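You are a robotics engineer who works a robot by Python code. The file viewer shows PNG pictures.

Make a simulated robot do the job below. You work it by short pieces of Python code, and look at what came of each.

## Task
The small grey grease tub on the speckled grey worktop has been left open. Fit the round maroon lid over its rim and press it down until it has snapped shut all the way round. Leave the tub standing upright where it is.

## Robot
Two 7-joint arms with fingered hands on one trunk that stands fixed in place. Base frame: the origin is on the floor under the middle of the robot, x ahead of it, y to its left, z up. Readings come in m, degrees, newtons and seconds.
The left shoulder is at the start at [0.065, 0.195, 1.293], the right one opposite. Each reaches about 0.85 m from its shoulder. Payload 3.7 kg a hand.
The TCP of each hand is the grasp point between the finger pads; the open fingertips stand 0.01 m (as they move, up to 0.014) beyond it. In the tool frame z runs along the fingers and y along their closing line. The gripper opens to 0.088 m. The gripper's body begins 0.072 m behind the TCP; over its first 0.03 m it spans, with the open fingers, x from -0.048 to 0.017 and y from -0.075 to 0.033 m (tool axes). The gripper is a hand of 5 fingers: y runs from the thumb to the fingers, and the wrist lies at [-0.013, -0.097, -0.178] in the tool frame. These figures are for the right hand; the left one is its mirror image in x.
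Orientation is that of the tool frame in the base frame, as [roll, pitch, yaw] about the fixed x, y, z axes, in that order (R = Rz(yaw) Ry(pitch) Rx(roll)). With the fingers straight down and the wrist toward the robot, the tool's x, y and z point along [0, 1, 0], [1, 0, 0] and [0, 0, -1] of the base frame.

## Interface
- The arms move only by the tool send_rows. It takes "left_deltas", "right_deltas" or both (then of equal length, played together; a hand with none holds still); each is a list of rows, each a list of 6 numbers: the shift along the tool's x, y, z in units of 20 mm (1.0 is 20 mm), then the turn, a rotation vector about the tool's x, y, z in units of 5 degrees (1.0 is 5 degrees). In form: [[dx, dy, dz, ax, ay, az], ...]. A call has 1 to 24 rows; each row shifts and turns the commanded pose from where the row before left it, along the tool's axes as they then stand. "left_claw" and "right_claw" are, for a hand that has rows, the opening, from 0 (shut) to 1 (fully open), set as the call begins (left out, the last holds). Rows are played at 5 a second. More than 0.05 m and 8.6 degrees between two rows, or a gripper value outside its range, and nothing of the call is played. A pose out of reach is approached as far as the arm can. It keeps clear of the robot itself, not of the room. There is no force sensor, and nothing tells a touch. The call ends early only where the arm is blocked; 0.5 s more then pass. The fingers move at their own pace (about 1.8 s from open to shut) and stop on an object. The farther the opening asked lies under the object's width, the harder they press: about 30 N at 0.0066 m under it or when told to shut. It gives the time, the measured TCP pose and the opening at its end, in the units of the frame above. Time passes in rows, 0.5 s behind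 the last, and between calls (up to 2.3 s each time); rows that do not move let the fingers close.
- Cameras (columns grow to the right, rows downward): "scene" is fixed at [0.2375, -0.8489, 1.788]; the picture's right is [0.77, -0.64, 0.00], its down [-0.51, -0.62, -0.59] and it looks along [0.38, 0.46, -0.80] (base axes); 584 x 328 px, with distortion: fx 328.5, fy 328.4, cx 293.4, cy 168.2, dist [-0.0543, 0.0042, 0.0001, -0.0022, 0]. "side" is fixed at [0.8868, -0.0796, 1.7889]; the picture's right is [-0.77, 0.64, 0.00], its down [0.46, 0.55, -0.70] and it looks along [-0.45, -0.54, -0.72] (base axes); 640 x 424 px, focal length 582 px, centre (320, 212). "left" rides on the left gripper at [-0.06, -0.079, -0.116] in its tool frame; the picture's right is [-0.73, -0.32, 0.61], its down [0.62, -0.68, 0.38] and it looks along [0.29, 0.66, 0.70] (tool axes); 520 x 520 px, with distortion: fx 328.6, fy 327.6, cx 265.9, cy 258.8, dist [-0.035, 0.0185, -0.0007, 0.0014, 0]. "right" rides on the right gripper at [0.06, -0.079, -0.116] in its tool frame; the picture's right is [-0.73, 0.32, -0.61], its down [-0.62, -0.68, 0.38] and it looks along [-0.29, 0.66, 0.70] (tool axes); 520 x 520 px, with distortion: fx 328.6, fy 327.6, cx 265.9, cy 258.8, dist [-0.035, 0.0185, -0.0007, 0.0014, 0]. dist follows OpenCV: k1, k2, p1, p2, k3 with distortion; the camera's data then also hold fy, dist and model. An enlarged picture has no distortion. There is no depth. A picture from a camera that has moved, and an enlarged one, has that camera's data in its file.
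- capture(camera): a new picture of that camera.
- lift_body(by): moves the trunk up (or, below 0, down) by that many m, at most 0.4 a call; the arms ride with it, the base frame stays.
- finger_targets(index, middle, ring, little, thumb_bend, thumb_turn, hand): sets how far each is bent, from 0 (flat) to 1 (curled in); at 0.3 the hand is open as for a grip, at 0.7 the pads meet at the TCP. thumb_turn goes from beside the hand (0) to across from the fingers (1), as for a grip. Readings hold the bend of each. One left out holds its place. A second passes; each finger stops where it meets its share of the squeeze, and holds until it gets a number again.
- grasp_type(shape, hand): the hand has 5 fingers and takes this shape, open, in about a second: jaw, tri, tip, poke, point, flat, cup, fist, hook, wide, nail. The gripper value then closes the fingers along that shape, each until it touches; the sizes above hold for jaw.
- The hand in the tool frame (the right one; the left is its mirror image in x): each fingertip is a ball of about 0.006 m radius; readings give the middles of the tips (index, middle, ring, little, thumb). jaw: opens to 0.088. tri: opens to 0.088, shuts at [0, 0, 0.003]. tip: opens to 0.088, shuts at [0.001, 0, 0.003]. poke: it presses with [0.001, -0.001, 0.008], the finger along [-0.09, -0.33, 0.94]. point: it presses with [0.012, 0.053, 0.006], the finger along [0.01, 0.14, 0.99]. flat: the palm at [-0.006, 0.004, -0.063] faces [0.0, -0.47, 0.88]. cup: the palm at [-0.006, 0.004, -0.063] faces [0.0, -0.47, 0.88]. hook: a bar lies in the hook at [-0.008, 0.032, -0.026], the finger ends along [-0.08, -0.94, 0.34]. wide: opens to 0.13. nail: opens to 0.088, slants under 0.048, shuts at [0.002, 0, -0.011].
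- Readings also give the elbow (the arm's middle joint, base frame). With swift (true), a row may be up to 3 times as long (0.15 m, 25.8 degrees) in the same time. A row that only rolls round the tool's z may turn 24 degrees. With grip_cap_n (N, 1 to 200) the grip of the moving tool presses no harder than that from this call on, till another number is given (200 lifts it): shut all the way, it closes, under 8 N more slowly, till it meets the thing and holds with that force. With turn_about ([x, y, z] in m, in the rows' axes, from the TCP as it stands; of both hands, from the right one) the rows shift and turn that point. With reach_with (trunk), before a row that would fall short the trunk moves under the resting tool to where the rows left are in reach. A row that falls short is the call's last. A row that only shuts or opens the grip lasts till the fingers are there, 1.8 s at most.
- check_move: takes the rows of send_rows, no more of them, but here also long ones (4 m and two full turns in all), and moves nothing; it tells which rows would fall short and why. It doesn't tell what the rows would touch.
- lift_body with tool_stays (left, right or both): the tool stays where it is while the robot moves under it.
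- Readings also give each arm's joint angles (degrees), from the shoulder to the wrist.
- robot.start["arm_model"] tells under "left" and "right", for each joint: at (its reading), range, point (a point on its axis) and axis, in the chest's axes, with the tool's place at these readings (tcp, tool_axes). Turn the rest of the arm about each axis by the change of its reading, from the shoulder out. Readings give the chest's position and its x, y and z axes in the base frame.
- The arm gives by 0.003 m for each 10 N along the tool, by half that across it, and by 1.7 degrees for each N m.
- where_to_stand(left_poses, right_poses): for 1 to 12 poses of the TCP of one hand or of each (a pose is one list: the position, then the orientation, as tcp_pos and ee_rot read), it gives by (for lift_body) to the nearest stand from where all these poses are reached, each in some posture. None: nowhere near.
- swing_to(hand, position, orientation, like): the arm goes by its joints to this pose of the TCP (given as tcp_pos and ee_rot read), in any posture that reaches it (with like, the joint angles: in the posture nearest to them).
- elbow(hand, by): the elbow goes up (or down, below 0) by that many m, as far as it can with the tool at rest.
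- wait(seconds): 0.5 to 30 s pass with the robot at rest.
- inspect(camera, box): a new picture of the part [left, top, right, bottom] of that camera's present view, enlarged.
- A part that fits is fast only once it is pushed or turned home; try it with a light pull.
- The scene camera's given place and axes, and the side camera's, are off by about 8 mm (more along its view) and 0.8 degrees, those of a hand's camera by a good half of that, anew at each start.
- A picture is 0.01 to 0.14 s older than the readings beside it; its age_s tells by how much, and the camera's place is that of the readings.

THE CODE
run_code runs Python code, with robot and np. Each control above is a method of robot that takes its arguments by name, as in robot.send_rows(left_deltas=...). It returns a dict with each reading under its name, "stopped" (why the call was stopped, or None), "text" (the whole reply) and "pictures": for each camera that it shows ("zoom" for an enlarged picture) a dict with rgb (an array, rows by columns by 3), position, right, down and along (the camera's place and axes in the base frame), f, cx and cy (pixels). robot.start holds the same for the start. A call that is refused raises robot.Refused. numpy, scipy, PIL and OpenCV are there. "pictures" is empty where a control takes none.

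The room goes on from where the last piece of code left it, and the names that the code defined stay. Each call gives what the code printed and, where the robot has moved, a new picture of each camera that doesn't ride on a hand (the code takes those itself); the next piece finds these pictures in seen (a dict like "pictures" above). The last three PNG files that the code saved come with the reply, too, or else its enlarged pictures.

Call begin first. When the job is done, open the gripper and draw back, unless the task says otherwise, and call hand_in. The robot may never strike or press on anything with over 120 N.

Request:
begin()

```text
The code runs in /workdir/runs/start0.
time: 0.0
left_tcp_pos: [0.5937, -0.0195, 1.23]
left_ee_rot: [-180.0, 0.0, 90.0]
left_grip_width: 0.0876
left_shape: jaw
left_bend: [0.3, 0.3, 0.3, 0.3, 0.3, 0.97]
left_fingertips: [[-0.0048, 0.0495, 0.0017], [0.0093, 0.0503, 0.0032], [0.0234, 0.0499, 0.0005], [0.0357, 0.0478, -0.0171], [-0.0003, -0.0503, 0.0012]]
left_joint angles: [82.6, 11.6, -55.7, 91.5, 42.1, -106.2, 58.0]
left_elbow: [0.3952, 0.2388, 1.252]
right_tcp_pos: [0.3506, -0.4853, 1.1397]
right_ee_rot: [-179.9, 0.0, 90.0]
right_grip_width: 0.0875
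right_shape: jaw
right_bend: [0.3, 0.3, 0.3, 0.3, 0.3, 0.97]
right_fingertips: [[0.0046, 0.0494, 0.0024], [-0.009, 0.0504, 0.0028], [-0.0224, 0.0506, -0.0002], [-0.0362, 0.0478, -0.0161], [0.0005, -0.0506, 0.0014]]
right_joint angles: [1.8, 146.7, -51.8, 123.2, 53.9, 15.5, 69.1]
right_elbow: [0.0871, -0.3973, 1.5581]
trunk travel left (down, up): [-0.31, 0.105]
chest position: [0.045, 0.0005, 1.2931]
chest axes: [[0.9988, 0.0, -0.0496], [0.0, 1.0, 0.0], [0.0496, 0.0, 0.9988]]
at 0 s; pictures: scene, side
```

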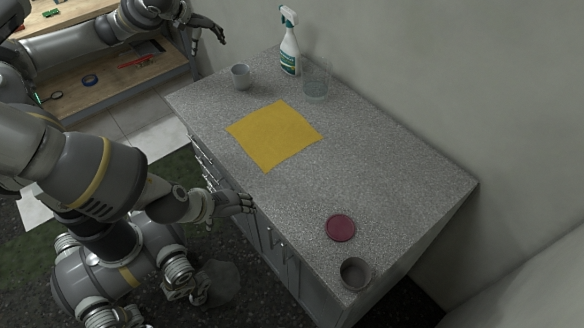

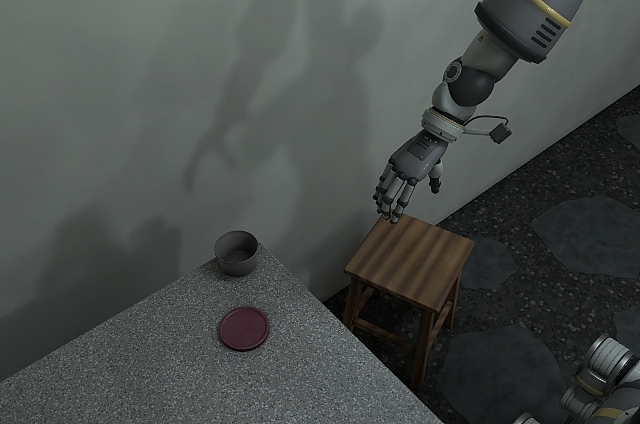

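```python
print(robot.start.keys())
print(robot.start['arm_model'])
for k,v in robot.start['pictures'].items():
    print(k,{a:b for a,b in v.items() if a!='rgb'})
z1=robot.inspect(camera='side',box=[190,215,300,365])
z2=robot.inspect(camera='scene',box=[305,200,395,305])
for z in (z1,z2):
    print(z['text'])
    print({a:b for a,b in z['pictures']['zoom'].items() if a!='rgb'}, z['pictures']['zoom']['rgb'].shape)
```

```text
dict_keys(['stopped', 'text', 'time', 'left_tcp_pos', 'left_ee_rot', 'left_grip_width', 'left_shape', 'left_bend', 'left_fingertips', 'left_joint angles', 'left_elbow', 'right_tcp_pos', 'right_ee_rot', 'right_grip_width', 'right_shape', 'right_bend', 'right_fingertips', 'right_joint angles', 'right_elbow', 'trunk travel left (down, up)', 'chest position', 'chest axes', 'pictures', 'arm_model'])
{'left': {'at': [82.59, 11.61, -55.72, 91.46, 42.12, -106.17, 57.97], 'range': [[-66.0, 170.0], [-23.0, 147.0], [-147.0, 147.0], [2.0, 144.0], [-164.0, 164.0], [-115.0, 115.0], [-172.0, 172.0]], 'point': [[0.02, 0.125, 0.0], [0.02, 0.195, 0.0], [0.117, 0.2151, -0.0126], [0.3504, 0.2377, -0.0259], [0.4006, 0.1631, 0.0238], [0.4451, -0.007, 0.1366], [0.4803, -0.007, 0.0944]], 'axis': [[0.0, -1.0, 0.0], [0.129, 0.0, 0.9916], [-0.9714, -0.2013, 0.1263], [0.0059, -0.5518, -0.834], [-0.2127, 0.8142, -0.5402], [-0.651, -0.5304, -0.5431], [-0.6406, 0.0, 0.7678]], 'slides': [False, False, False, False, False, False, False], 'tcp': [0.5506, -0.0196, -0.0362], 'tool_axes': [[-0.0001, 1.0, -0.0001], [0.9988, 0.0001, 0.0495], [0.0495, -0.0001, -0.9988]]}, 'right': {'at': [1.83, 146.68, -51.79, 123.17, 53.88, 15.52, 69.06], 'range': [[-66.0, 170.0], [-23.0, 147.0], [-147.0, 147.0], [2.0, 144.0], [-164.0, 164.0], [-115.0, 115.0], [-172.0, 172.0]], 'point': [[0.02, -0.125,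 0.0], [0.02, -0.195, 0.0], [0.0173, -0.2499, 0.0834], [0.0301, -0.3975, 0.2656], [0.0932, -0.4466, 0.201], [0.2068, -0.4986, 0.0336], [0.242, -0.4986, -0.0087]], 'axis': [[0.0, -1.0, 0.0], [-0.9995, 0.0, -0.0319], [-0.0266, -0.5494, 0.8352], [0.7745, 0.5169, 0.3647], [0.5436, -0.249, -0.8015], [0.7178, -0.357, 0.5977], [0.6402, 0.0009, -0.7682]], 'slides': [False, False, False, False, False, False, False], 'tcp': [0.3122, -0.4858, -0.1393], 'tool_axes': [[-0.0008, 1.0, 0.0005], [0.9988, 0.0008, 0.0489], [0.0489, 0.0005, -0.9988]]}}
scene {'position': array([ 0.2375, -0.8489,  1.788 ]), 'right': array([ 0.7697, -0.6384,  0.    ]), 'down': array([-0.5135, -0.6191, -0.5941]), 'along': array([ 0.3793,  0.4573, -0.8044]), 'f': 328.5, 'cx': 293.4, 'cy': 168.2, 'fy': 328.4, 'dist': array([-0.0543,  0.0042,  0.0001, -0.0022,  0.    ]), 'model': 'radial', 'age_s': 0.117}
right {'position': array([ 0.272 , -0.4266,  1.2547]), 'right': array([ 0.3255, -0.7245,  0.6075]), 'down': array([-0.6805, -0.6256, -0.3814]), 'along': array([ 0.6564, -0.2892, -0.6967]), 'f': 328.6, 'cx': 265.9, 'cy': 258.8, 'fy': 327.6, 'dist': array([-0.035 ,  0.0185, -0.0007,  0.0014,  0.    ]), 'model': 'radial', 'age_s': 0.022}
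left {'position': array([ 0.5141, -0.0805,  1.3474]), 'right': array([-0.3229, -0.7253, -0.6081]), 'down': array([-0.6812,  0.6241, -0.3827]), 'along': array([ 0.6571,  0.2907, -0.6955]), 'f': 328.6, 'cx': 265.9, 'cy': 258.8, 'fy': 327.6, 'dist': array([-0.035 ,  0.0185, -0.0007,  0.0014,  0.    ]), 'model': 'radial', 'age_s': 0.03}
side {'position': array([ 0.8868, -0.0796,  1.7889]), 'right': array([-0.7706,  0.6373,  0.    ]), 'down': array([ 0.456 ,  0.5514, -0.6986]), 'along': array([-0.4452, -0.5383, -0.7155]), 'f': 582.5, 'cx': 320.0, 'cy': 212.0, 'age_s': 0.069}
2.83 times; it has an f, cx and cy of its own
{'position': array([ 0.8868, -0.0796,  1.7889]), 'right': array([-0.7706,  0.6373,  0.    ]), 'down': array([ 0.456 ,  0.5514, -0.6986]), 'along': array([-0.4452, -0.5383, -0.7155]), 'f': 1646.4, 'cx': 532.0, 'cy': -8.5, 'age_s': 0.069} (424, 640, 3)
3.05 times; it has an f, cx and cy of its own
{'position': array([ 0.2375, -0.8489,  1.788 ]), 'right': array([ 0.7697, -0.6384,  0.    ]), 'down': array([-0.5135, -0.6191, -0.5941]), 'along': array([ 0.3793,  0.4573, -0.8044]), 'f': 1002.8, 'cx': 116.2, 'cy': -97.4, 'age_s': 0.117} (327, 584, 3)
at 0 s; pictures: 002_zoom.png, 003_zoom.png
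```

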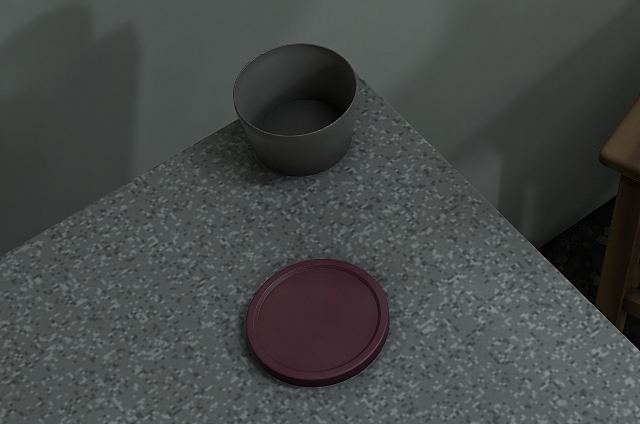

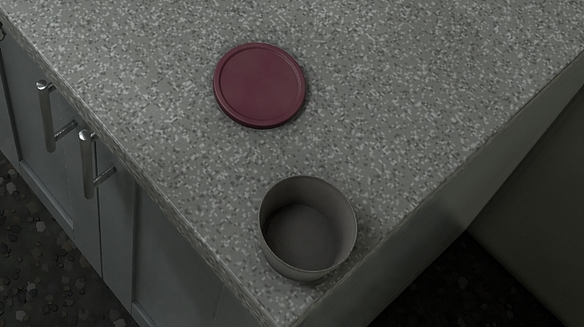

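```python
import cv2
from PIL import Image
from scipy.spatial.transform import Rotation as Rot
from scipy.optimize import least_squares
def ray(p,u,v):
    fy=p.get('fy',p['f'])
    if p.get('dist') is not None:
        K=np.array([[p['f'],0,p['cx']],[0,fy,p['cy']],[0,0,1]])
        x,y=cv2.undistortPoints(np.array([[[u,v]]],float),K,np.array(p['dist']))[0,0]
    else:
        x,y=(u-p['cx'])/p['f'],(v-p['cy'])/fy
    d=x*np.array(p['right'])+y*np.array(p['down'])+np.array(p['along'])
    return np.array(p['position']),d/np.linalg.norm(d)
def proj(p,X):
    X=np.atleast_2d(X)-np.array(p['position'])
    z=X@np.array(p['along']); x=X@np.array(p['right'])/z; y=X@np.array(p['down'])/z
    if p.get('dist') is not None:
        k1,k2,p1,p2,k3=p['dist']; r2=x*x+y*y
        s=1+k1*r2+k2*r2**2+k3*r2**3
        x,y=x*s+2*p1*x*y+p2*(r2+2*x*x), y*s+p1*(r2+2*y*y)+2*p2*x*y
    return np.stack([p['f']*x+p['cx'],p.get('fy',p['f'])*y+p['cy']],1)
def tri(rays):
    A=np.zeros((3,3));b=np.zeros(3)
    for o,d in rays:
        M=np.eye(3)-np.outer(d,d);A+=M;b+=M@o
    X=np.linalg.solve(A,b)
    return X,[np.linalg.norm(np.cross(X-o,d)) for o,d in rays]
def onz(p,u,v,z):
    o,d=ray(p,u,v); return o+d*(z-o[2])/d[2]
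A=z1['pictures']['zoom'];B=z2['pictures']['zoom']
print('lid',tri([ray(A,318,316),ray(B,260,83)]))
print('tub rim',tri([ray(A,295,89),ray(B,308,223)]))
print('corner',tri([ray(A,357,75),ray(B,283,330)]))
zs={}
for n,c,b in [('sl','side',[210,300,280,358]),('st','side',[205,222,270,282]),('cl','scene',[318,208,364,248]),('ct','scene',[334,252,380,298])]:
    zs[n]=robot.inspect(camera=c,box=b)['pictures']['zoom']
    print(n,zs[n]['f'],zs[n]['rgb'].shape)
def up(im,g=1.0,s=1):
    a=(255*(im/255.)**g).astype(np.uint8)
    return cv2.resize(a,None,fx=s,fy=s,interpolation=cv2.INTER_CUBIC)
Image.fromarray(np.hstack([up(zs['sl']['rgb'],.7),up(zs['st']['rgb'],.7)])).save('a.png')
Image.fromarray(np.hstack([up(zs['cl']['rgb'],.7),up(zs['ct']['rgb'],.7)])).save('b.png')
Image.fromarray(np.hstack([robot.start['pictures']['left']['rgb'],robot.start['pictures']['right']['rgb']])).save('c.png')
```

```text
lid (array([ 0.62223925, -0.60542148,  0.91036812]), [np.float64(0.0025571732624238997), np.float64(0.0025571732624238078)])
tub rim (array([ 0.54497292, -0.73593974,  0.95347016]), [np.float64(0.003929310758172017), np.float64(0.00392931075817209)])
corner (array([ 0.48087113, -0.77346827,  0.88962043]), [np.float64(0.002100903581857392), np.float64(0.0021009035818573144)])
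sl 4258.0 (424, 640, 3)
st 4116.1 (424, 640, 3)
cl 2656.6 (327, 584, 3)
ct 2268.6 (327, 584, 3)
at 0 s; pictures: a.png, b.png, c.png
```

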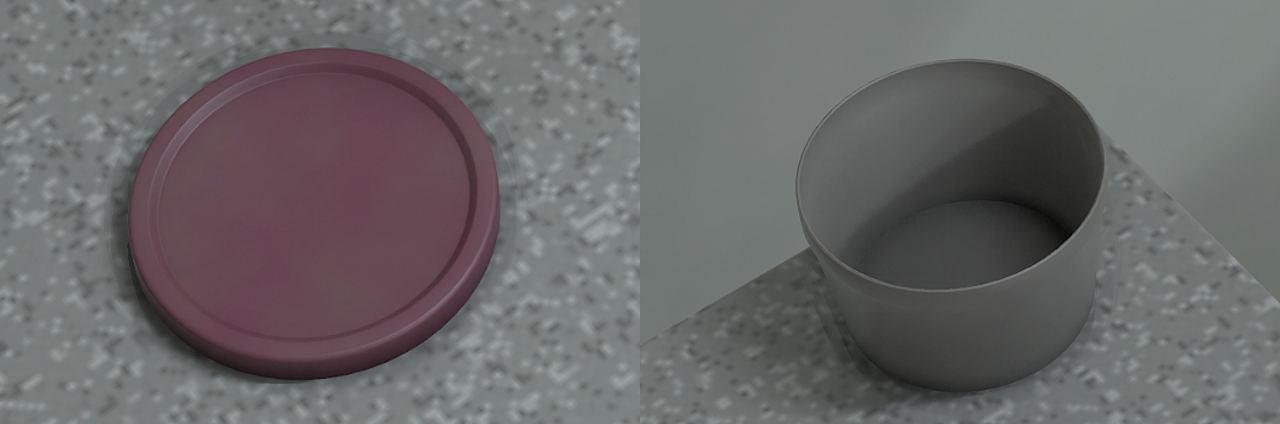

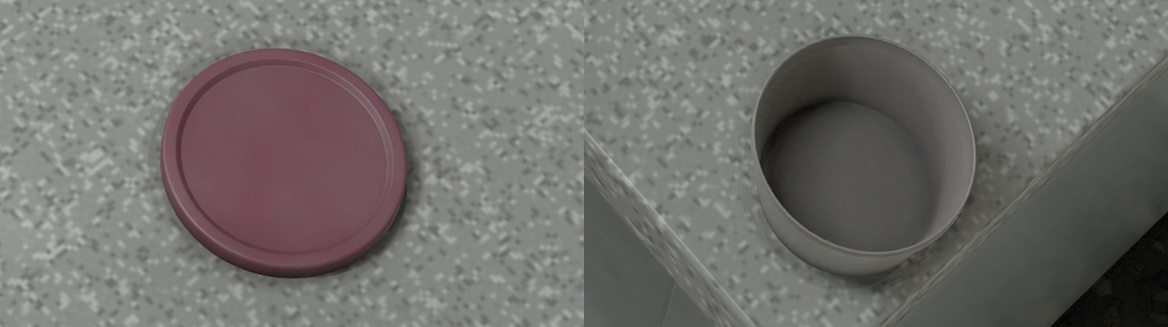

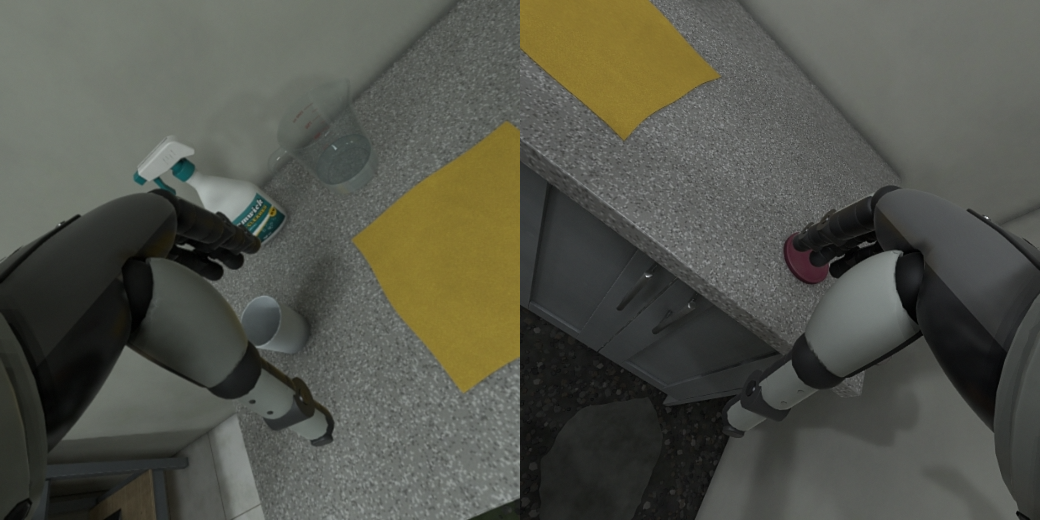

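```python
def circ(c,r,n=90):
    t=np.linspace(0,2*np.pi,n,endpoint=False)
    return np.stack([c[0]+r*np.cos(t),c[1]+r*np.sin(t),np.full(n,c[2])],1)
def fitc(p,pts,z):
    P=np.array([onz(p,u,v,z) for u,v in pts])[:,:2]
    r=least_squares(lambda x:np.linalg.norm(P-x[:2],axis=1)-x[2],[*P.mean(0),0.04])
    return r.x.round(4),np.abs(r.fun).max().round(4)
print('tub rim side',fitc(zs['st'],[(156,188),(325,58),(466,160),(305,291),(200,97),(420,258),(200,258),(425,87)],0.9535))
print('tub rim scene',fitc(zs['ct'],[(168,130),(265,36),(392,160),(290,254),(195,200),(355,77)],0.9535))
print('tub base side',fitc(zs['st'],[(315,391),(230,362),(270,384),(380,380),(430,345)],0.90))
print('lid top side',fitc(zs['sl'],[(131,215),(330,48),(497,190),(300,362),(200,88),(450,95),(180,320)],0.91))
print('lid top scene',fitc(zs['cl'],[(162,150),(272,48),(405,165),(295,265),(200,78),(370,88)],0.91))
for yaw in (90,70,55,42,20):
    print(yaw,robot.where_to_stand(right_poses=[[0.622,-0.605,0.905,180,0,yaw],[0.545,-0.736,0.95,180,0,yaw],[0.545,-0.736,1.02,180,0,yaw],[0.622,-0.605,1.02,180,0,yaw]])['text'])
```

```text
tub rim side (array([ 0.5468, -0.7391,  0.0416]), np.float64(0.0017))
tub rim scene (array([ 0.5417, -0.733 ,  0.0404]), np.float64(0.0009))
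tub base side (array([ 0.5461, -0.7416,  0.0352]), np.float64(0.0003))
lid top side (array([ 0.6249, -0.6069,  0.0441]), np.float64(0.0007))
lid top scene (array([ 0.6203, -0.6033,  0.0433]), np.float64(0.0011))
90 by: None
70 by: -0.2
55 by: -0.2
42 by: -0.2
20 by: -0.2
at 0 s; pictures: scene, side
```

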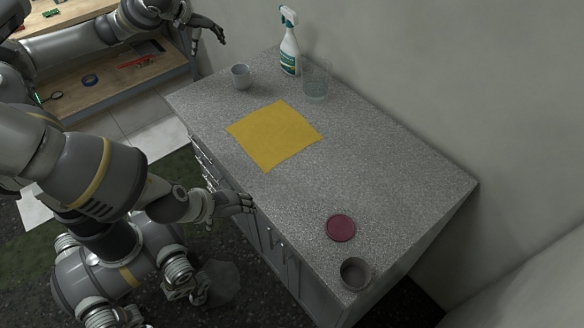

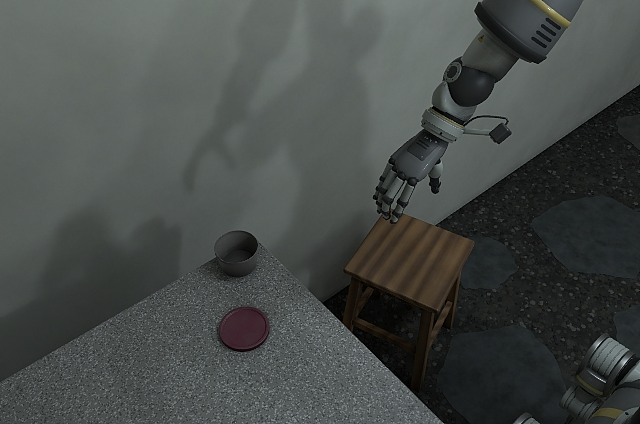

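```python
S=robot.start['pictures']['scene']
print('mug',onz(S,240,69,0.98),'spray',onz(S,290,72,0.9),'jug',onz(S,316,97,0.9), 'corner',onz(S,165,97,0.9),onz(S,478,182,0.9),onz(S,352,308,0.9))
r=robot.lift_body(by=-0.2,tool_stays='both')
print(r['text'])
```

```text
mug [0.76806491 0.12190668 0.98      ] spray [0.97462468 0.06236196 0.9       ] jug [ 0.95322916 -0.12840325  0.9       ] corner [0.48555472 0.26287001 0.9       ] [ 1.0927553  -0.78019495  0.9       ] [ 0.48651176 -0.78623209  0.9       ]
time: 4.5
left_tcp_pos: [0.5923, -0.0197, 1.2332]
left_ee_rot: [179.9, 0.0, 90.0]
left_grip_width: 0.0876
left_shape: jaw
left_bend: [0.3, 0.3, 0.3, 0.3, 0.3, 0.97]
left_fingertips: [[-0.0048, 0.0495, 0.0017], [0.0093, 0.0503, 0.0032], [0.0234, 0.0499, 0.0005], [0.0357, 0.0478, -0.0171], [-0.0003, -0.0503, 0.0012]]
left_joint angles: [151.7, 15.4, -62.8, 95.7, 82.8, -115.2, 76.6]
left_elbow: [0.4996, 0.2586, 1.2511]
right_tcp_pos: [0.3481, -0.4859, 1.1412]
right_ee_rot: [180.0, 0.0, 90.0]
right_grip_width: 0.0875
right_shape: jaw
right_bend: [0.3, 0.3, 0.3, 0.3, 0.3, 0.97]
right_fingertips: [[0.0046, 0.0494, 0.0024], [-0.009, 0.0504, 0.0028], [-0.0224, 0.0506, -0.0002], [-0.0362, 0.0478, -0.0161], [0.0005, -0.0506, 0.0014]]
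right_joint angles: [99.5, 146.7, -44.1, 117.5, -46.0, 70.7, 163.8]
right_elbow: [-0.0205, -0.3949, 1.2155]
trunk travel left (down, up): [-0.11, 0.305]
chest position: [0.197, -0.0004, 1.0979]
chest axes: [[0.8304, 0.0, -0.5572], [0.0, 1.0, 0.0], [0.5572, 0.0, 0.8304]]
at 5 s; pictures: scene, side
```

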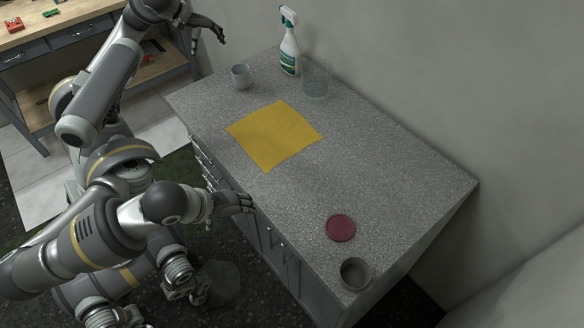

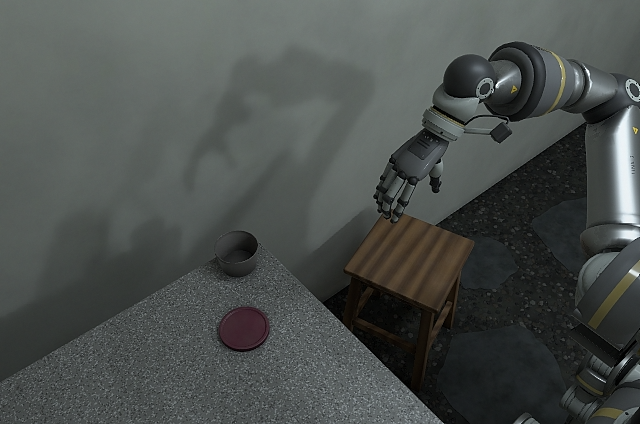

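```python
last=r
def Rm(rpy): return Rot.from_euler('xyz',rpy,degrees=True).as_matrix()
def pose(r=None,h='right'):
    r=r or last
    return np.array(r[h+'_tcp_pos']),Rm(r[h+'_ee_rot'])
def rows_to(p0,R0,p1,R1,step=0.02,astep=5,n=None):
    rv=Rot.from_matrix(R0.T@R1).as_rotvec()
    if n is None:
        n=int(max(1,np.ceil(np.linalg.norm(p1-p0)/step),np.ceil(np.degrees(np.linalg.norm(rv))/astep)))
    rows=[];R=R0.copy();dp=(p1-p0)/n;dR=Rot.from_rotvec(rv/n).as_matrix()
    for i in range(n):
        rows.append([float(x) for x in [*(R.T@dp/0.02),*(np.degrees(rv/n)/5)]]);R=R@dR
    return rows
def show(r,h='right'):
    print('t',r['time'],'stop',r['stopped'],'pos',r[h+'_tcp_pos'],'rot',r[h+'_ee_rot'],'w',r[h+'_grip_width'],'q',r[h+'_joint angles'],'el',r[h+'_elbow'],'chest',r['chest position'])
def go(p1,rpy=None,step=0.02,astep=5,claw=None,hold=0,**kw):
    global last
    p0,R0=pose(); R1=R0 if rpy is None else (Rm(rpy) if np.ndim(rpy)==1 else rpy)
    rows=rows_to(p0,R0,np.array(p1,float),R1,step,astep)+[[0]*6]*hold
    for i in range(0,len(rows),24):
        a=dict(right_deltas=rows[i:i+24],**kw)
        if claw is not None:a['right_claw']=claw
        last=robot.send_rows(**a)
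        if last['stopped']: print(last['text']);break
    show(last);return last
def chk(p1,rpy,step=0.03):
    p0,R0=pose()
    print(robot.check_move(right_deltas=rows_to(p0,R0,np.array(p1,float),Rm(rpy),step,8))['text'])
chk([0.56,-0.60,1.08],[180,0,50])
chk([0.622,-0.605,0.905],[180,0,50])
chk([0.545,-0.736,0.95],[180,0,50])
```

```text
right hand would fall short: row 4, 5, 6, 7, 8, 9 (row 4: joint 2, 7 at its end (1 is at the shoulder); short by 0.026 m and 5.0 degrees; another posture of the arm reaches the last pose; with reach_with the robot looks for a place from which the rows are in reach)
right fingertips at the last pose, as now bent (base frame): [[0.603, -0.627, 1.076], [0.594, -0.639, 1.075], [0.585, -0.649, 1.078], [0.575, -0.658, 1.094], [0.523, -0.568, 1.077]]
every row is in reach
right fingertips at the last pose, as now bent (base frame): [[0.664, -0.633, 0.901], [0.656, -0.644, 0.9], [0.647, -0.655, 0.903], [0.637, -0.663, 0.919], [0.585, -0.573, 0.902]]
every row is in reach
right fingertips at the last pose, as now bent (base frame): [[0.588, -0.764, 0.946], [0.579, -0.775, 0.945], [0.57, -0.786, 0.948], [0.56, -0.794, 0.964], [0.509, -0.704, 0.947]]
at 5 s; pictures: scene, side
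```

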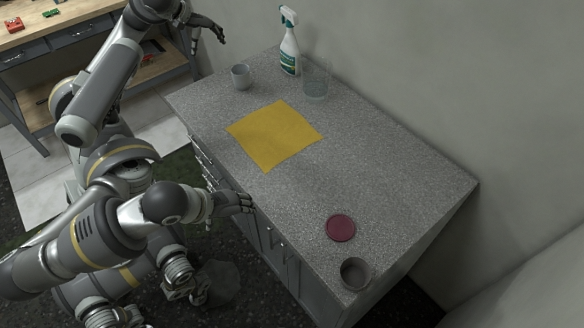

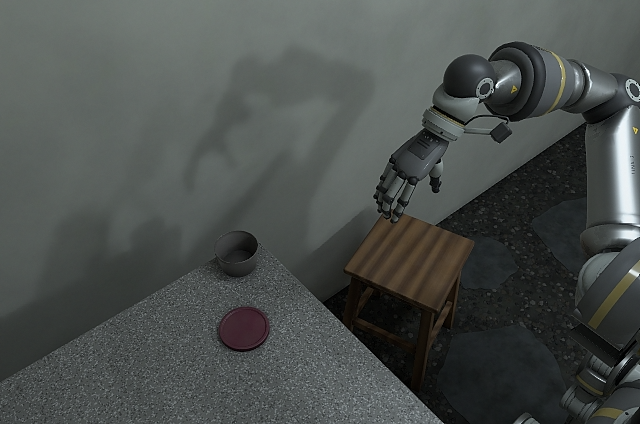

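```python
AM=robot.start['arm_model']['right']
lo,hi=np.array(AM['range']).T
def fk(q,r=None,AM=AM):
    r=r or last
    T=np.eye(4);pts=[]
    for i in range(7):
        a=np.array(AM['axis'][i]);a/=np.linalg.norm(a);p=np.array(AM['point'][i])
        pts.append(T[:3,:3]@p+T[:3,3])
        Ri=Rot.from_rotvec(a*np.radians(q[i]-AM['at'][i])).as_matrix()
        Ti=np.eye(4);Ti[:3,:3]=Ri;Ti[:3,3]=p-Ri@p;T=T@Ti
    C=np.array(r['chest axes']).T;c=np.array(r['chest position'])
    return C@(T[:3,:3]@np.array(AM['tcp'])+T[:3,3])+c, C@T[:3,:3]@np.array(AM['tool_axes']).T,[C@p+c for p in pts]
p,R,pts=fk(last['right_joint angles']);print(p,Rot.from_matrix(R).as_euler('xyz',degrees=True),pts[3])
def ik(p1,R1,q0,w=0.002):
    mid=(lo+hi)/2;half=(hi-lo)/2
    def f(q):
        p,R,_=fk(q)
        return np.r_[(p-p1)*10,Rot.from_matrix(R.T@R1).as_rotvec()*2,w*10*((q-mid)/half)**3]
    s=least_squares(f,np.clip(q0,lo+1,hi-1),bounds=(lo,hi))
    return s.x,np.linalg.norm(s.fun[:6])
rng=np.random.default_rng(0)
for tgt in ([0.56,-0.60,1.06],[0.622,-0.605,0.905],[0.545,-0.736,0.95]):
    out=[]
    for k in range(14):
        q,e=ik(np.array(tgt),Rm([180,0,50]),rng.uniform(lo,hi))
        if e<0.01 and not any(np.abs(q-o).max()<8 for o in out): out.append(q)
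    print(tgt)
    for q in out: print('  ',q.round(0),fk(q)[2][3].round(3))
```

```text
[ 0.34867534 -0.48594094  1.14099905] [-1.79997552e+02 -4.17148622e-02  9.00647041e+01] [-0.02045269 -0.39555129  1.21640483]
[0.56, -0.6, 1.06]
   [  -9.   84.   75.   98. -114.   92. -145.] [ 0.215 -0.529  1.077]
   [136.   5.  74.  98. -70. -87. -63.] [ 0.534 -0.254  1.161]
   [  65.  114.  -26.   98.  -92.   65. -138.] [ 0.173 -0.505  1.207]
   [ 70. 110. -27.  98.  84. -70.  41.] [ 0.176 -0.513  1.184]
   [140.   4.  78.  98. 106.  82. 115.] [ 0.529 -0.248  1.183]
[0.622, -0.605, 0.905]
   [130.   4.  97.  93. 118.  64. 114.] [ 0.542 -0.246  1.12 ]
   [  7.  86.  30.  93.  61. -66.  46.] [ 0.232 -0.528  1.066]
   [  -3.   87.   39.   93. -118.   65. -133.] [ 0.232 -0.529  1.073]
   [115.   4.  83.  93. -51. -77. -57.] [ 0.541 -0.247  1.042]
   [ 43.  98. -18.  93.  69. -55.  52.] [ 0.235 -0.526  1.128]
   [ -0. 147. -37.  93.  40.   5. 133.] [ 0.385 -0.392  1.296]
   [  27.  112.  -17.   93. -102.   40. -122.] [ 0.257 -0.508  1.198]
[0.545, -0.736, 0.95]
   [  1.  80.  53.  73.  66. -71.  14.] [ 0.209 -0.527  1.047]
   [  6. 136. -50.  73.  29.  24. 133.] [ 0.333 -0.445  1.274]
   [ 86. 100. -54.  73.  85. -55.  19.] [ 0.197 -0.527  1.123]
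   [  -2.  140.  -55.   73. -129.  -30.  -60.] [ 0.367 -0.428  1.272]
   [135.  28.  91.  73. 113.  70. 112.] [ 0.49  -0.376  1.139]
   [  67.  104.  -43.   73.  -87.   49. -161.] [ 0.2   -0.523  1.149]
at 5 s; pictures: none, as the robot has not moved
```

```python
try:
    last=robot.swing_to(hand='right',position=[0.50,-0.60,1.11],orientation=[180,0,50],like=[70,115,-27,100,84,-70,41])
    show(last)
except robot.Refused as e: print(e)
c=robot.capture(camera='right')['pictures']['right']
Image.fromarray(up(c['rgb'],.8)).save('a.png')
```

```text
t 8.5 stop None pos [0.5004, -0.6001, 1.1109] rot [179.8, 0.0, 50.0] w 0.0877 q [79.5, 120.4, -31.6, 101.0, 93.2, -71.4, 35.6] el [0.1243, -0.4897, 1.2097] chest [0.1992, -0.0, 1.095]
at 8 s; pictures: scene, side, a.png
```

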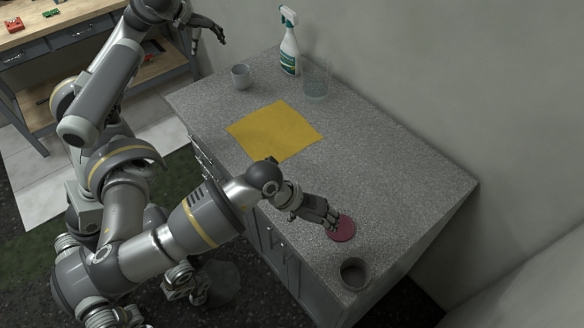

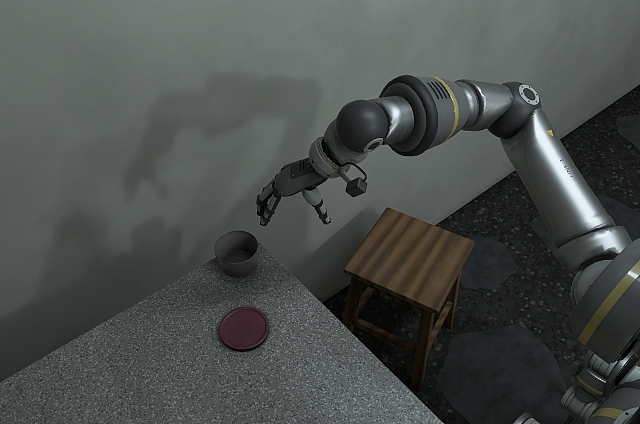

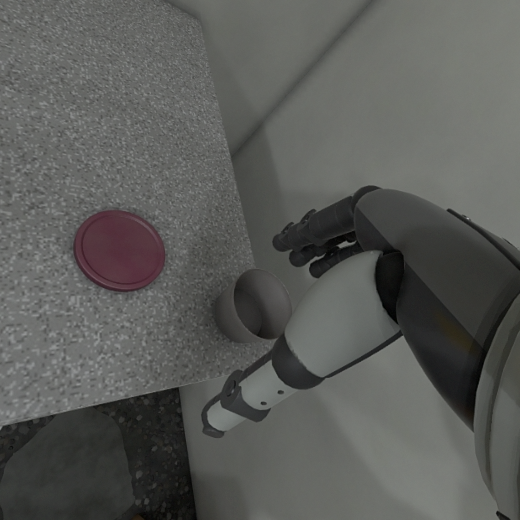

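```python
last=robot.grasp_type(shape='wide',hand='right')
print(last['right_grip_width'],last['right_bend'],last['right_fingertips'])
for cl in (0.9,0.8,0.7,0.62,0.5,1.0):
    last=robot.send_rows(right_deltas=[[0]*6]*2,right_claw=cl)
    print(cl,last['right_grip_width'],last['right_bend'],last['right_fingertips'])
print(last['text'])
print(last['pictures'].keys())
```

```text
0.1295 [0.14, 0.16, 0.13, 0.03, 0.0, 1.0] [[0.0047, 0.0703, -0.0119], [-0.009, 0.0709, -0.0106], [-0.0237, 0.0696, -0.0128], [-0.0381, 0.0631, -0.0282], [0.0004, -0.0707, -0.0121]]
0.9 0.1186 [0.2, 0.2, 0.18, 0.07, 0.0, 1.0] [[0.0051, 0.0629, -0.0072], [-0.0091, 0.0639, -0.0054], [-0.0225, 0.0654, -0.0088], [-0.0369, 0.0623, -0.0274], [0.0003, -0.0652, -0.0089]]
0.8 0.1037 [0.25, 0.25, 0.24, 0.18, 0.0, 1.0] [[0.0048, 0.0583, -0.0034], [-0.0094, 0.0581, -0.0011], [-0.0232, 0.0585, -0.0046], [-0.0375, 0.0558, -0.0224], [-0.0001, -0.0589, -0.0028]]
0.7 0.0897 [0.29, 0.29, 0.29, 0.28, 0.25, 0.97] [[0.0046, 0.0512, 0.0005], [-0.0087, 0.0507, 0.0027], [-0.0228, 0.0517, -0.0019], [-0.037, 0.05, -0.0173], [0.0001, -0.0526, 0.0012]]
0.62 0.0812 [0.34, 0.33, 0.33, 0.33, 0.33, 0.97] [[0.0047, 0.0429, 0.0036], [-0.0093, 0.0469, 0.0032], [-0.023, 0.0473, 0.0002], [-0.0357, 0.046, -0.0149], [0.0003, -0.0467, 0.0023]]
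0.5 0.0694 [0.36, 0.41, 0.4, 0.4, 0.41, 0.99] [[0.0046, 0.04, 0.0047], [-0.0094, 0.0387, 0.0031], [-0.0231, 0.039, -0.0001], [-0.0366, 0.0398, -0.0126], [0.0004, -0.0383, 0.003]]
1.0 0.1302 [0.13, 0.15, 0.12, 0.0, 0.0, 1.0] [[0.0048, 0.0705, -0.013], [-0.0084, 0.0711, -0.0109], [-0.0225, 0.0709, -0.0149], [-0.0388, 0.0654, -0.0309], [-0.0006, -0.0706, -0.013]]
time: 16.9
left_tcp_pos: [0.5934, -0.0194, 1.2309]
left_ee_rot: [-180.0, 0.0, 90.0]
left_grip_width: 0.0876
left_shape: jaw
left_bend: [0.3, 0.3, 0.3, 0.3, 0.3, 0.97]
left_fingertips: [[-0.0048, 0.0495, 0.0017], [0.0093, 0.0503, 0.0032], [0.0234, 0.0499, 0.0005], [0.0357, 0.0478, -0.0171], [-0.0003, -0.0503, 0.0012]]
left_joint angles: [152.3, 15.3, -62.5, 95.6, 83.0, -115.6, 76.6]
left_elbow: [0.5013, 0.257, 1.2486]
right_tcp_pos: [0.5006, -0.6004, 1.1105]
right_ee_rot: [179.7, 0.2, 49.9]
right_grip_width: 0.1302
right_shape: wide
right_bend: [0.13, 0.15, 0.12, 0.0, 0.0, 1.0]
right_fingertips: [[0.0048, 0.0705, -0.013], [-0.0084, 0.0711, -0.0109], [-0.0225, 0.0709, -0.0149], [-0.0388, 0.0654, -0.0309], [-0.0006, -0.0706, -0.013]]
right_joint angles: [79.5, 120.4, -31.7, 101.0, 93.2, -71.3, 35.6]
right_elbow: [0.1243, -0.4897, 1.2097]
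right joints allow a turn about the tool's z of: [150.0, -80.0]
trunk travel left (down, up): [-0.11, 0.305]
chest position: [0.1993, -0.0002, 1.095]
chest axes: [[0.8251, 0.0, -0.5649], [0.0, 1.0, 0.0], [0.5649, 0.0, 0.8251]]
dict_keys([])
at 17 s; pictures: scene, side
```

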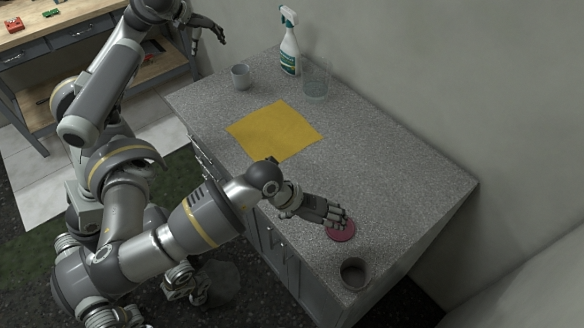

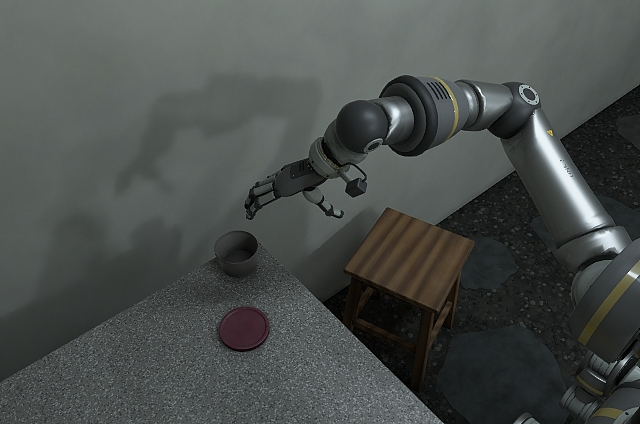

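```python
views=[]
def snap():
    c=robot.capture(camera='right')
    v=c['pictures']['right'];v=dict(v);v['tp'],v['tR']=pose(c if 'right_tcp_pos' in c else last)
    views.append(v);return v
snap()
for p,o in [([0.52,-0.66,1.05],[180,0,30]),([0.50,-0.74,1.04],[180,0,55]),([0.57,-0.76,1.03],[180,0,50]),([0.58,-0.68,1.06],[180,0,75]),([0.60,-0.62,1.02],[180,0,50]),([0.57,-0.56,1.02],[180,0,20])]:
    go(p,o,hold=2)
    if last['stopped']:break
    snap()
def sheet(ims,n=3):
    ims=list(ims)
    while len(ims)%n: ims.append(np.zeros_like(ims[0]))
    return np.vstack([np.hstack(ims[i:i+n]) for i in range(0,len(ims),n)])
Image.fromarray(sheet([up(v['rgb'],.8) for v in views[1:]])).save('a.png')
for v in views: print(v['position'],v['tR'].T@(v['position']-v['tp']),v['age_s'])
```

```text
t 18.7 stop None pos [0.5172, -0.6612, 1.0493] rot [-179.9, -0.2, 30.3] w 0.1302 q [70.0, 115.6, -34.0, 94.2, 81.7, -69.3, 54.4] el [0.1606, -0.5014, 1.2024] chest [0.1995, -0.0003, 1.0949]
t 20.1 stop None pos [0.502, -0.7377, 1.0396] rot [-179.7, 0.0, 55.0] w 0.1302 q [79.7, 108.5, -40.7, 71.9, 97.0, -63.2, 5.7] el [0.1729, -0.5151, 1.1597] chest [0.1992, 0.0001, 1.095]
t 21.9 stop None pos [0.5689, -0.7606, 1.0301] rot [-179.9, 0.0, 49.6] w 0.1302 q [85.7, 77.9, -5.2, 55.8, 52.0, -84.7, 1.3] el [0.2919, -0.5209, 1.0617] chest [0.1995, -0.0001, 1.0951]
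t 23.7 stop None pos [0.5797, -0.6797, 1.0618] rot [179.7, 0.3, 75.2] w 0.1302 q [74.8, 80.4, 4.7, 68.2, 69.4, -91.1, -11.0] el [0.2725, -0.5234, 1.0627] chest [0.1994, -0.0002, 1.0949]
t 25.7 stop None pos [0.6027, -0.6197, 1.0186] rot [-179.7, -0.3, 50.1] w 0.1302 q [55.7, 74.3, 16.6, 90.5, 51.9, -95.4, 27.5] el [0.273, -0.5158, 1.016] chest [0.1994, -0.0002, 1.0949]
t 28.0 stop None pos [0.5675, -0.5608, 1.0202] rot [-179.9, 0.3, 20.2] w 0.1302 q [48.7, 83.8, 9.9, 106.5, 51.8, -108.6, 71.5] el [0.2474, -0.5238, 1.0656] chest [0.1966, -0.0009, 1.0971]
[ 0.4787 -0.5026  1.225 ] [ 0.06030296 -0.07914535 -0.11512718] 0.031
[ 0.5313 -0.564   1.1642] [ 0.06161467 -0.07700826 -0.11455139] 0.034
[ 0.4756 -0.6433  1.1554] [ 0.06218554 -0.07637652 -0.11540168] 0.046
[ 0.5495 -0.6649  1.1441] [ 0.06030569 -0.07699777 -0.11386579] 0.032
[ 0.5204 -0.6024  1.1751] [ 0.05899346 -0.07648267 -0.11401247] 0.027
[ 0.5806 -0.5243  1.1333] [ 0.05961127 -0.07874651 -0.11397869] 0.032
[ 0.5991 -0.4665  1.1348] [ 0.06161711 -0.07778893 -0.11478861] 0.043
at 28 s; pictures: scene, side, a.png
```

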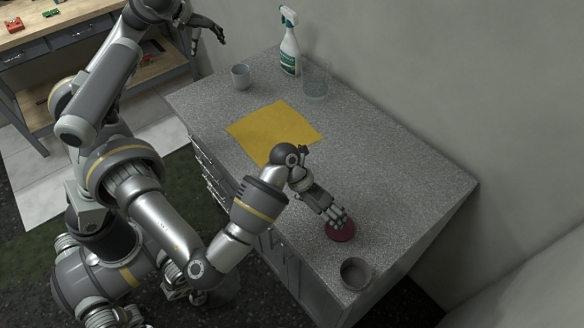

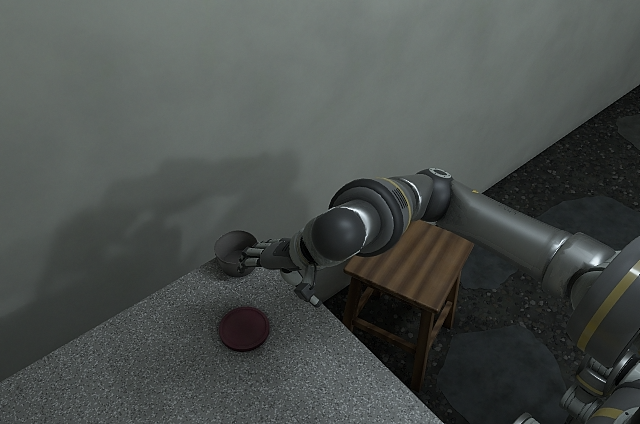

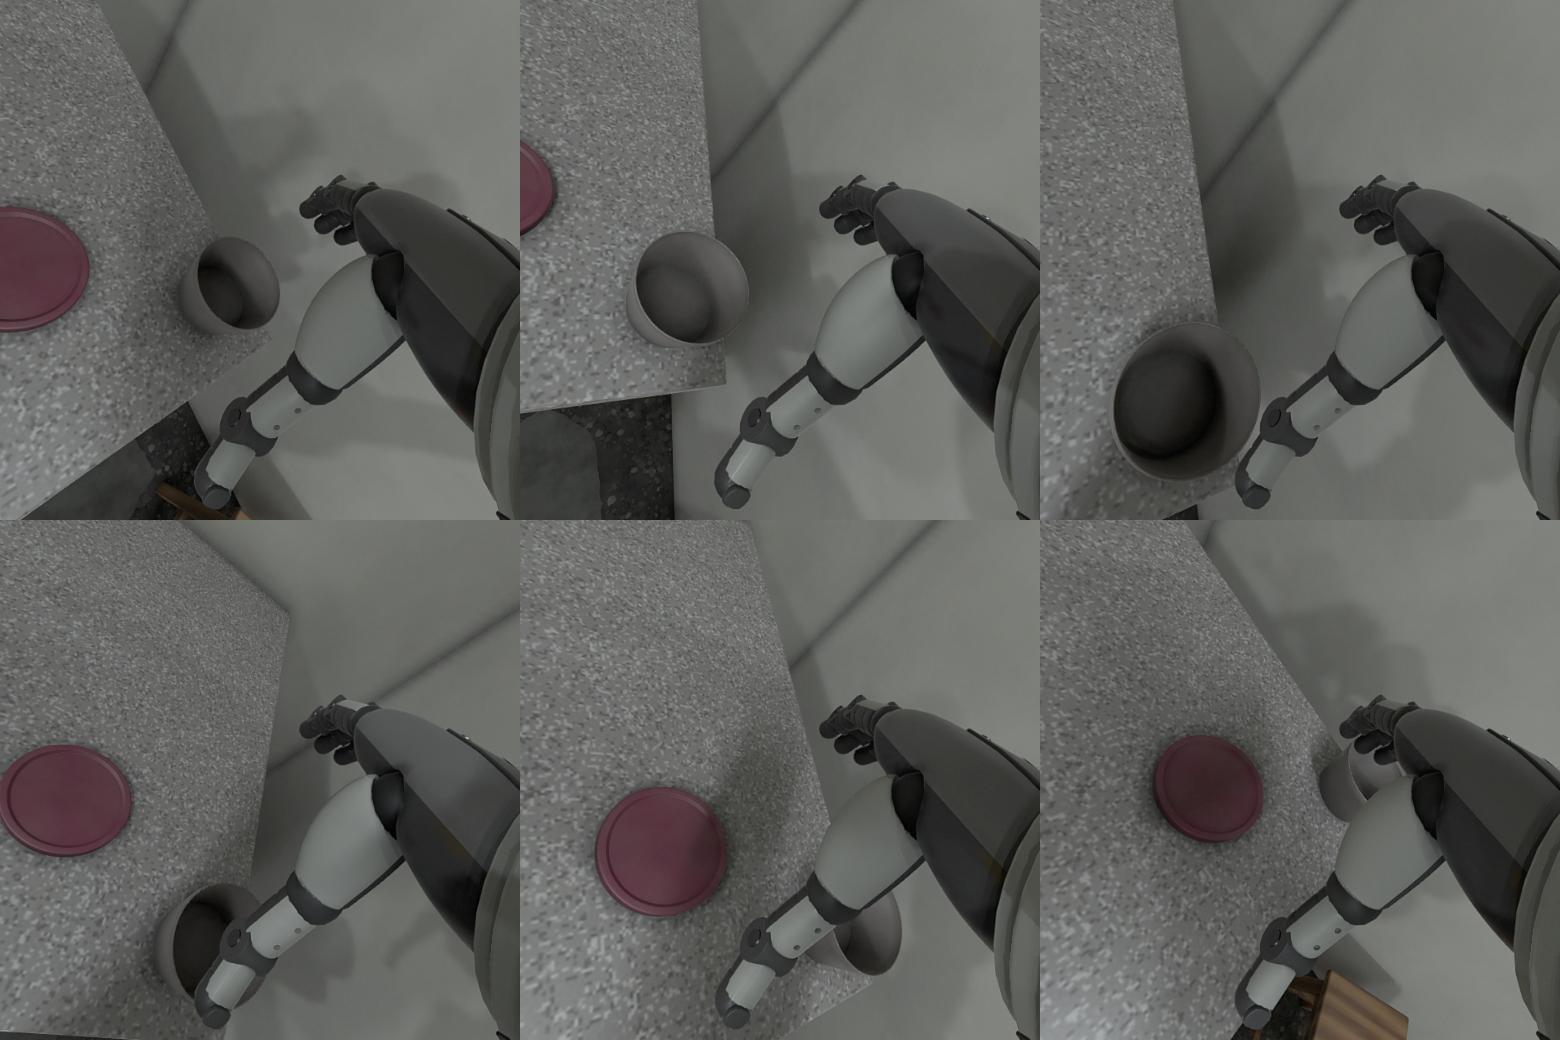

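```python
for v in views:
    Rc=np.array([v['right'],v['down'],v['along']]).T
    print((v['tR'].T@Rc).round(3).tolist())
X0,Y0,RES=0.47,-0.80,0.0005
NX,NY=640,700
def rect(v,z=0.90):
    xs=X0+np.arange(NX)*RES;ys=Y0+np.arange(NY)*RES
    XX,YY=np.meshgrid(xs,ys)
    P=np.stack([XX.ravel(),YY.ravel(),np.full(XX.size,z)],1)
    uv=proj(v,P).astype(np.float32).reshape(NY,NX,2)
    im=cv2.remap(v['rgb'],uv[...,0],uv[...,1],cv2.INTER_CUBIC)
    h,w=v['rgb'].shape[:2]
    ok=(uv[...,0]>2)&(uv[...,0]<w-3)&(uv[...,1]>2)&(uv[...,1]<h-3)
    im[~ok]=0
    return im,uv,ok
fixed=[A,B]
rs=[rect(v) for v in views+fixed]
Image.fromarray(cv2.resize(sheet([up(x[0],.8) for x in rs],3),None,fx=.7,fy=.7)).save('a.png')
```

```text
[[-0.727, -0.623, -0.288], [0.324, -0.682, 0.656], [-0.605, 0.384, 0.697]]
[[-0.727, -0.623, -0.289], [0.323, -0.681, 0.657], [-0.606, 0.384, 0.697]]
[[-0.725, -0.623, -0.293], [0.322, -0.683, 0.655], [-0.609, 0.381, 0.696]]
[[-0.725, -0.625, -0.289], [0.324, -0.679, 0.659], [-0.608, 0.384, 0.695]]
[[-0.727, -0.623, -0.288], [0.323, -0.681, 0.657], [-0.606, 0.385, 0.696]]
[[-0.725, -0.624, -0.291], [0.322, -0.682, 0.657], [-0.608, 0.382, 0.696]]
[[-0.728, -0.621, -0.291], [0.32, -0.682, 0.657], [-0.607, 0.385, 0.695]]
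at 28 s; pictures: a.png
```

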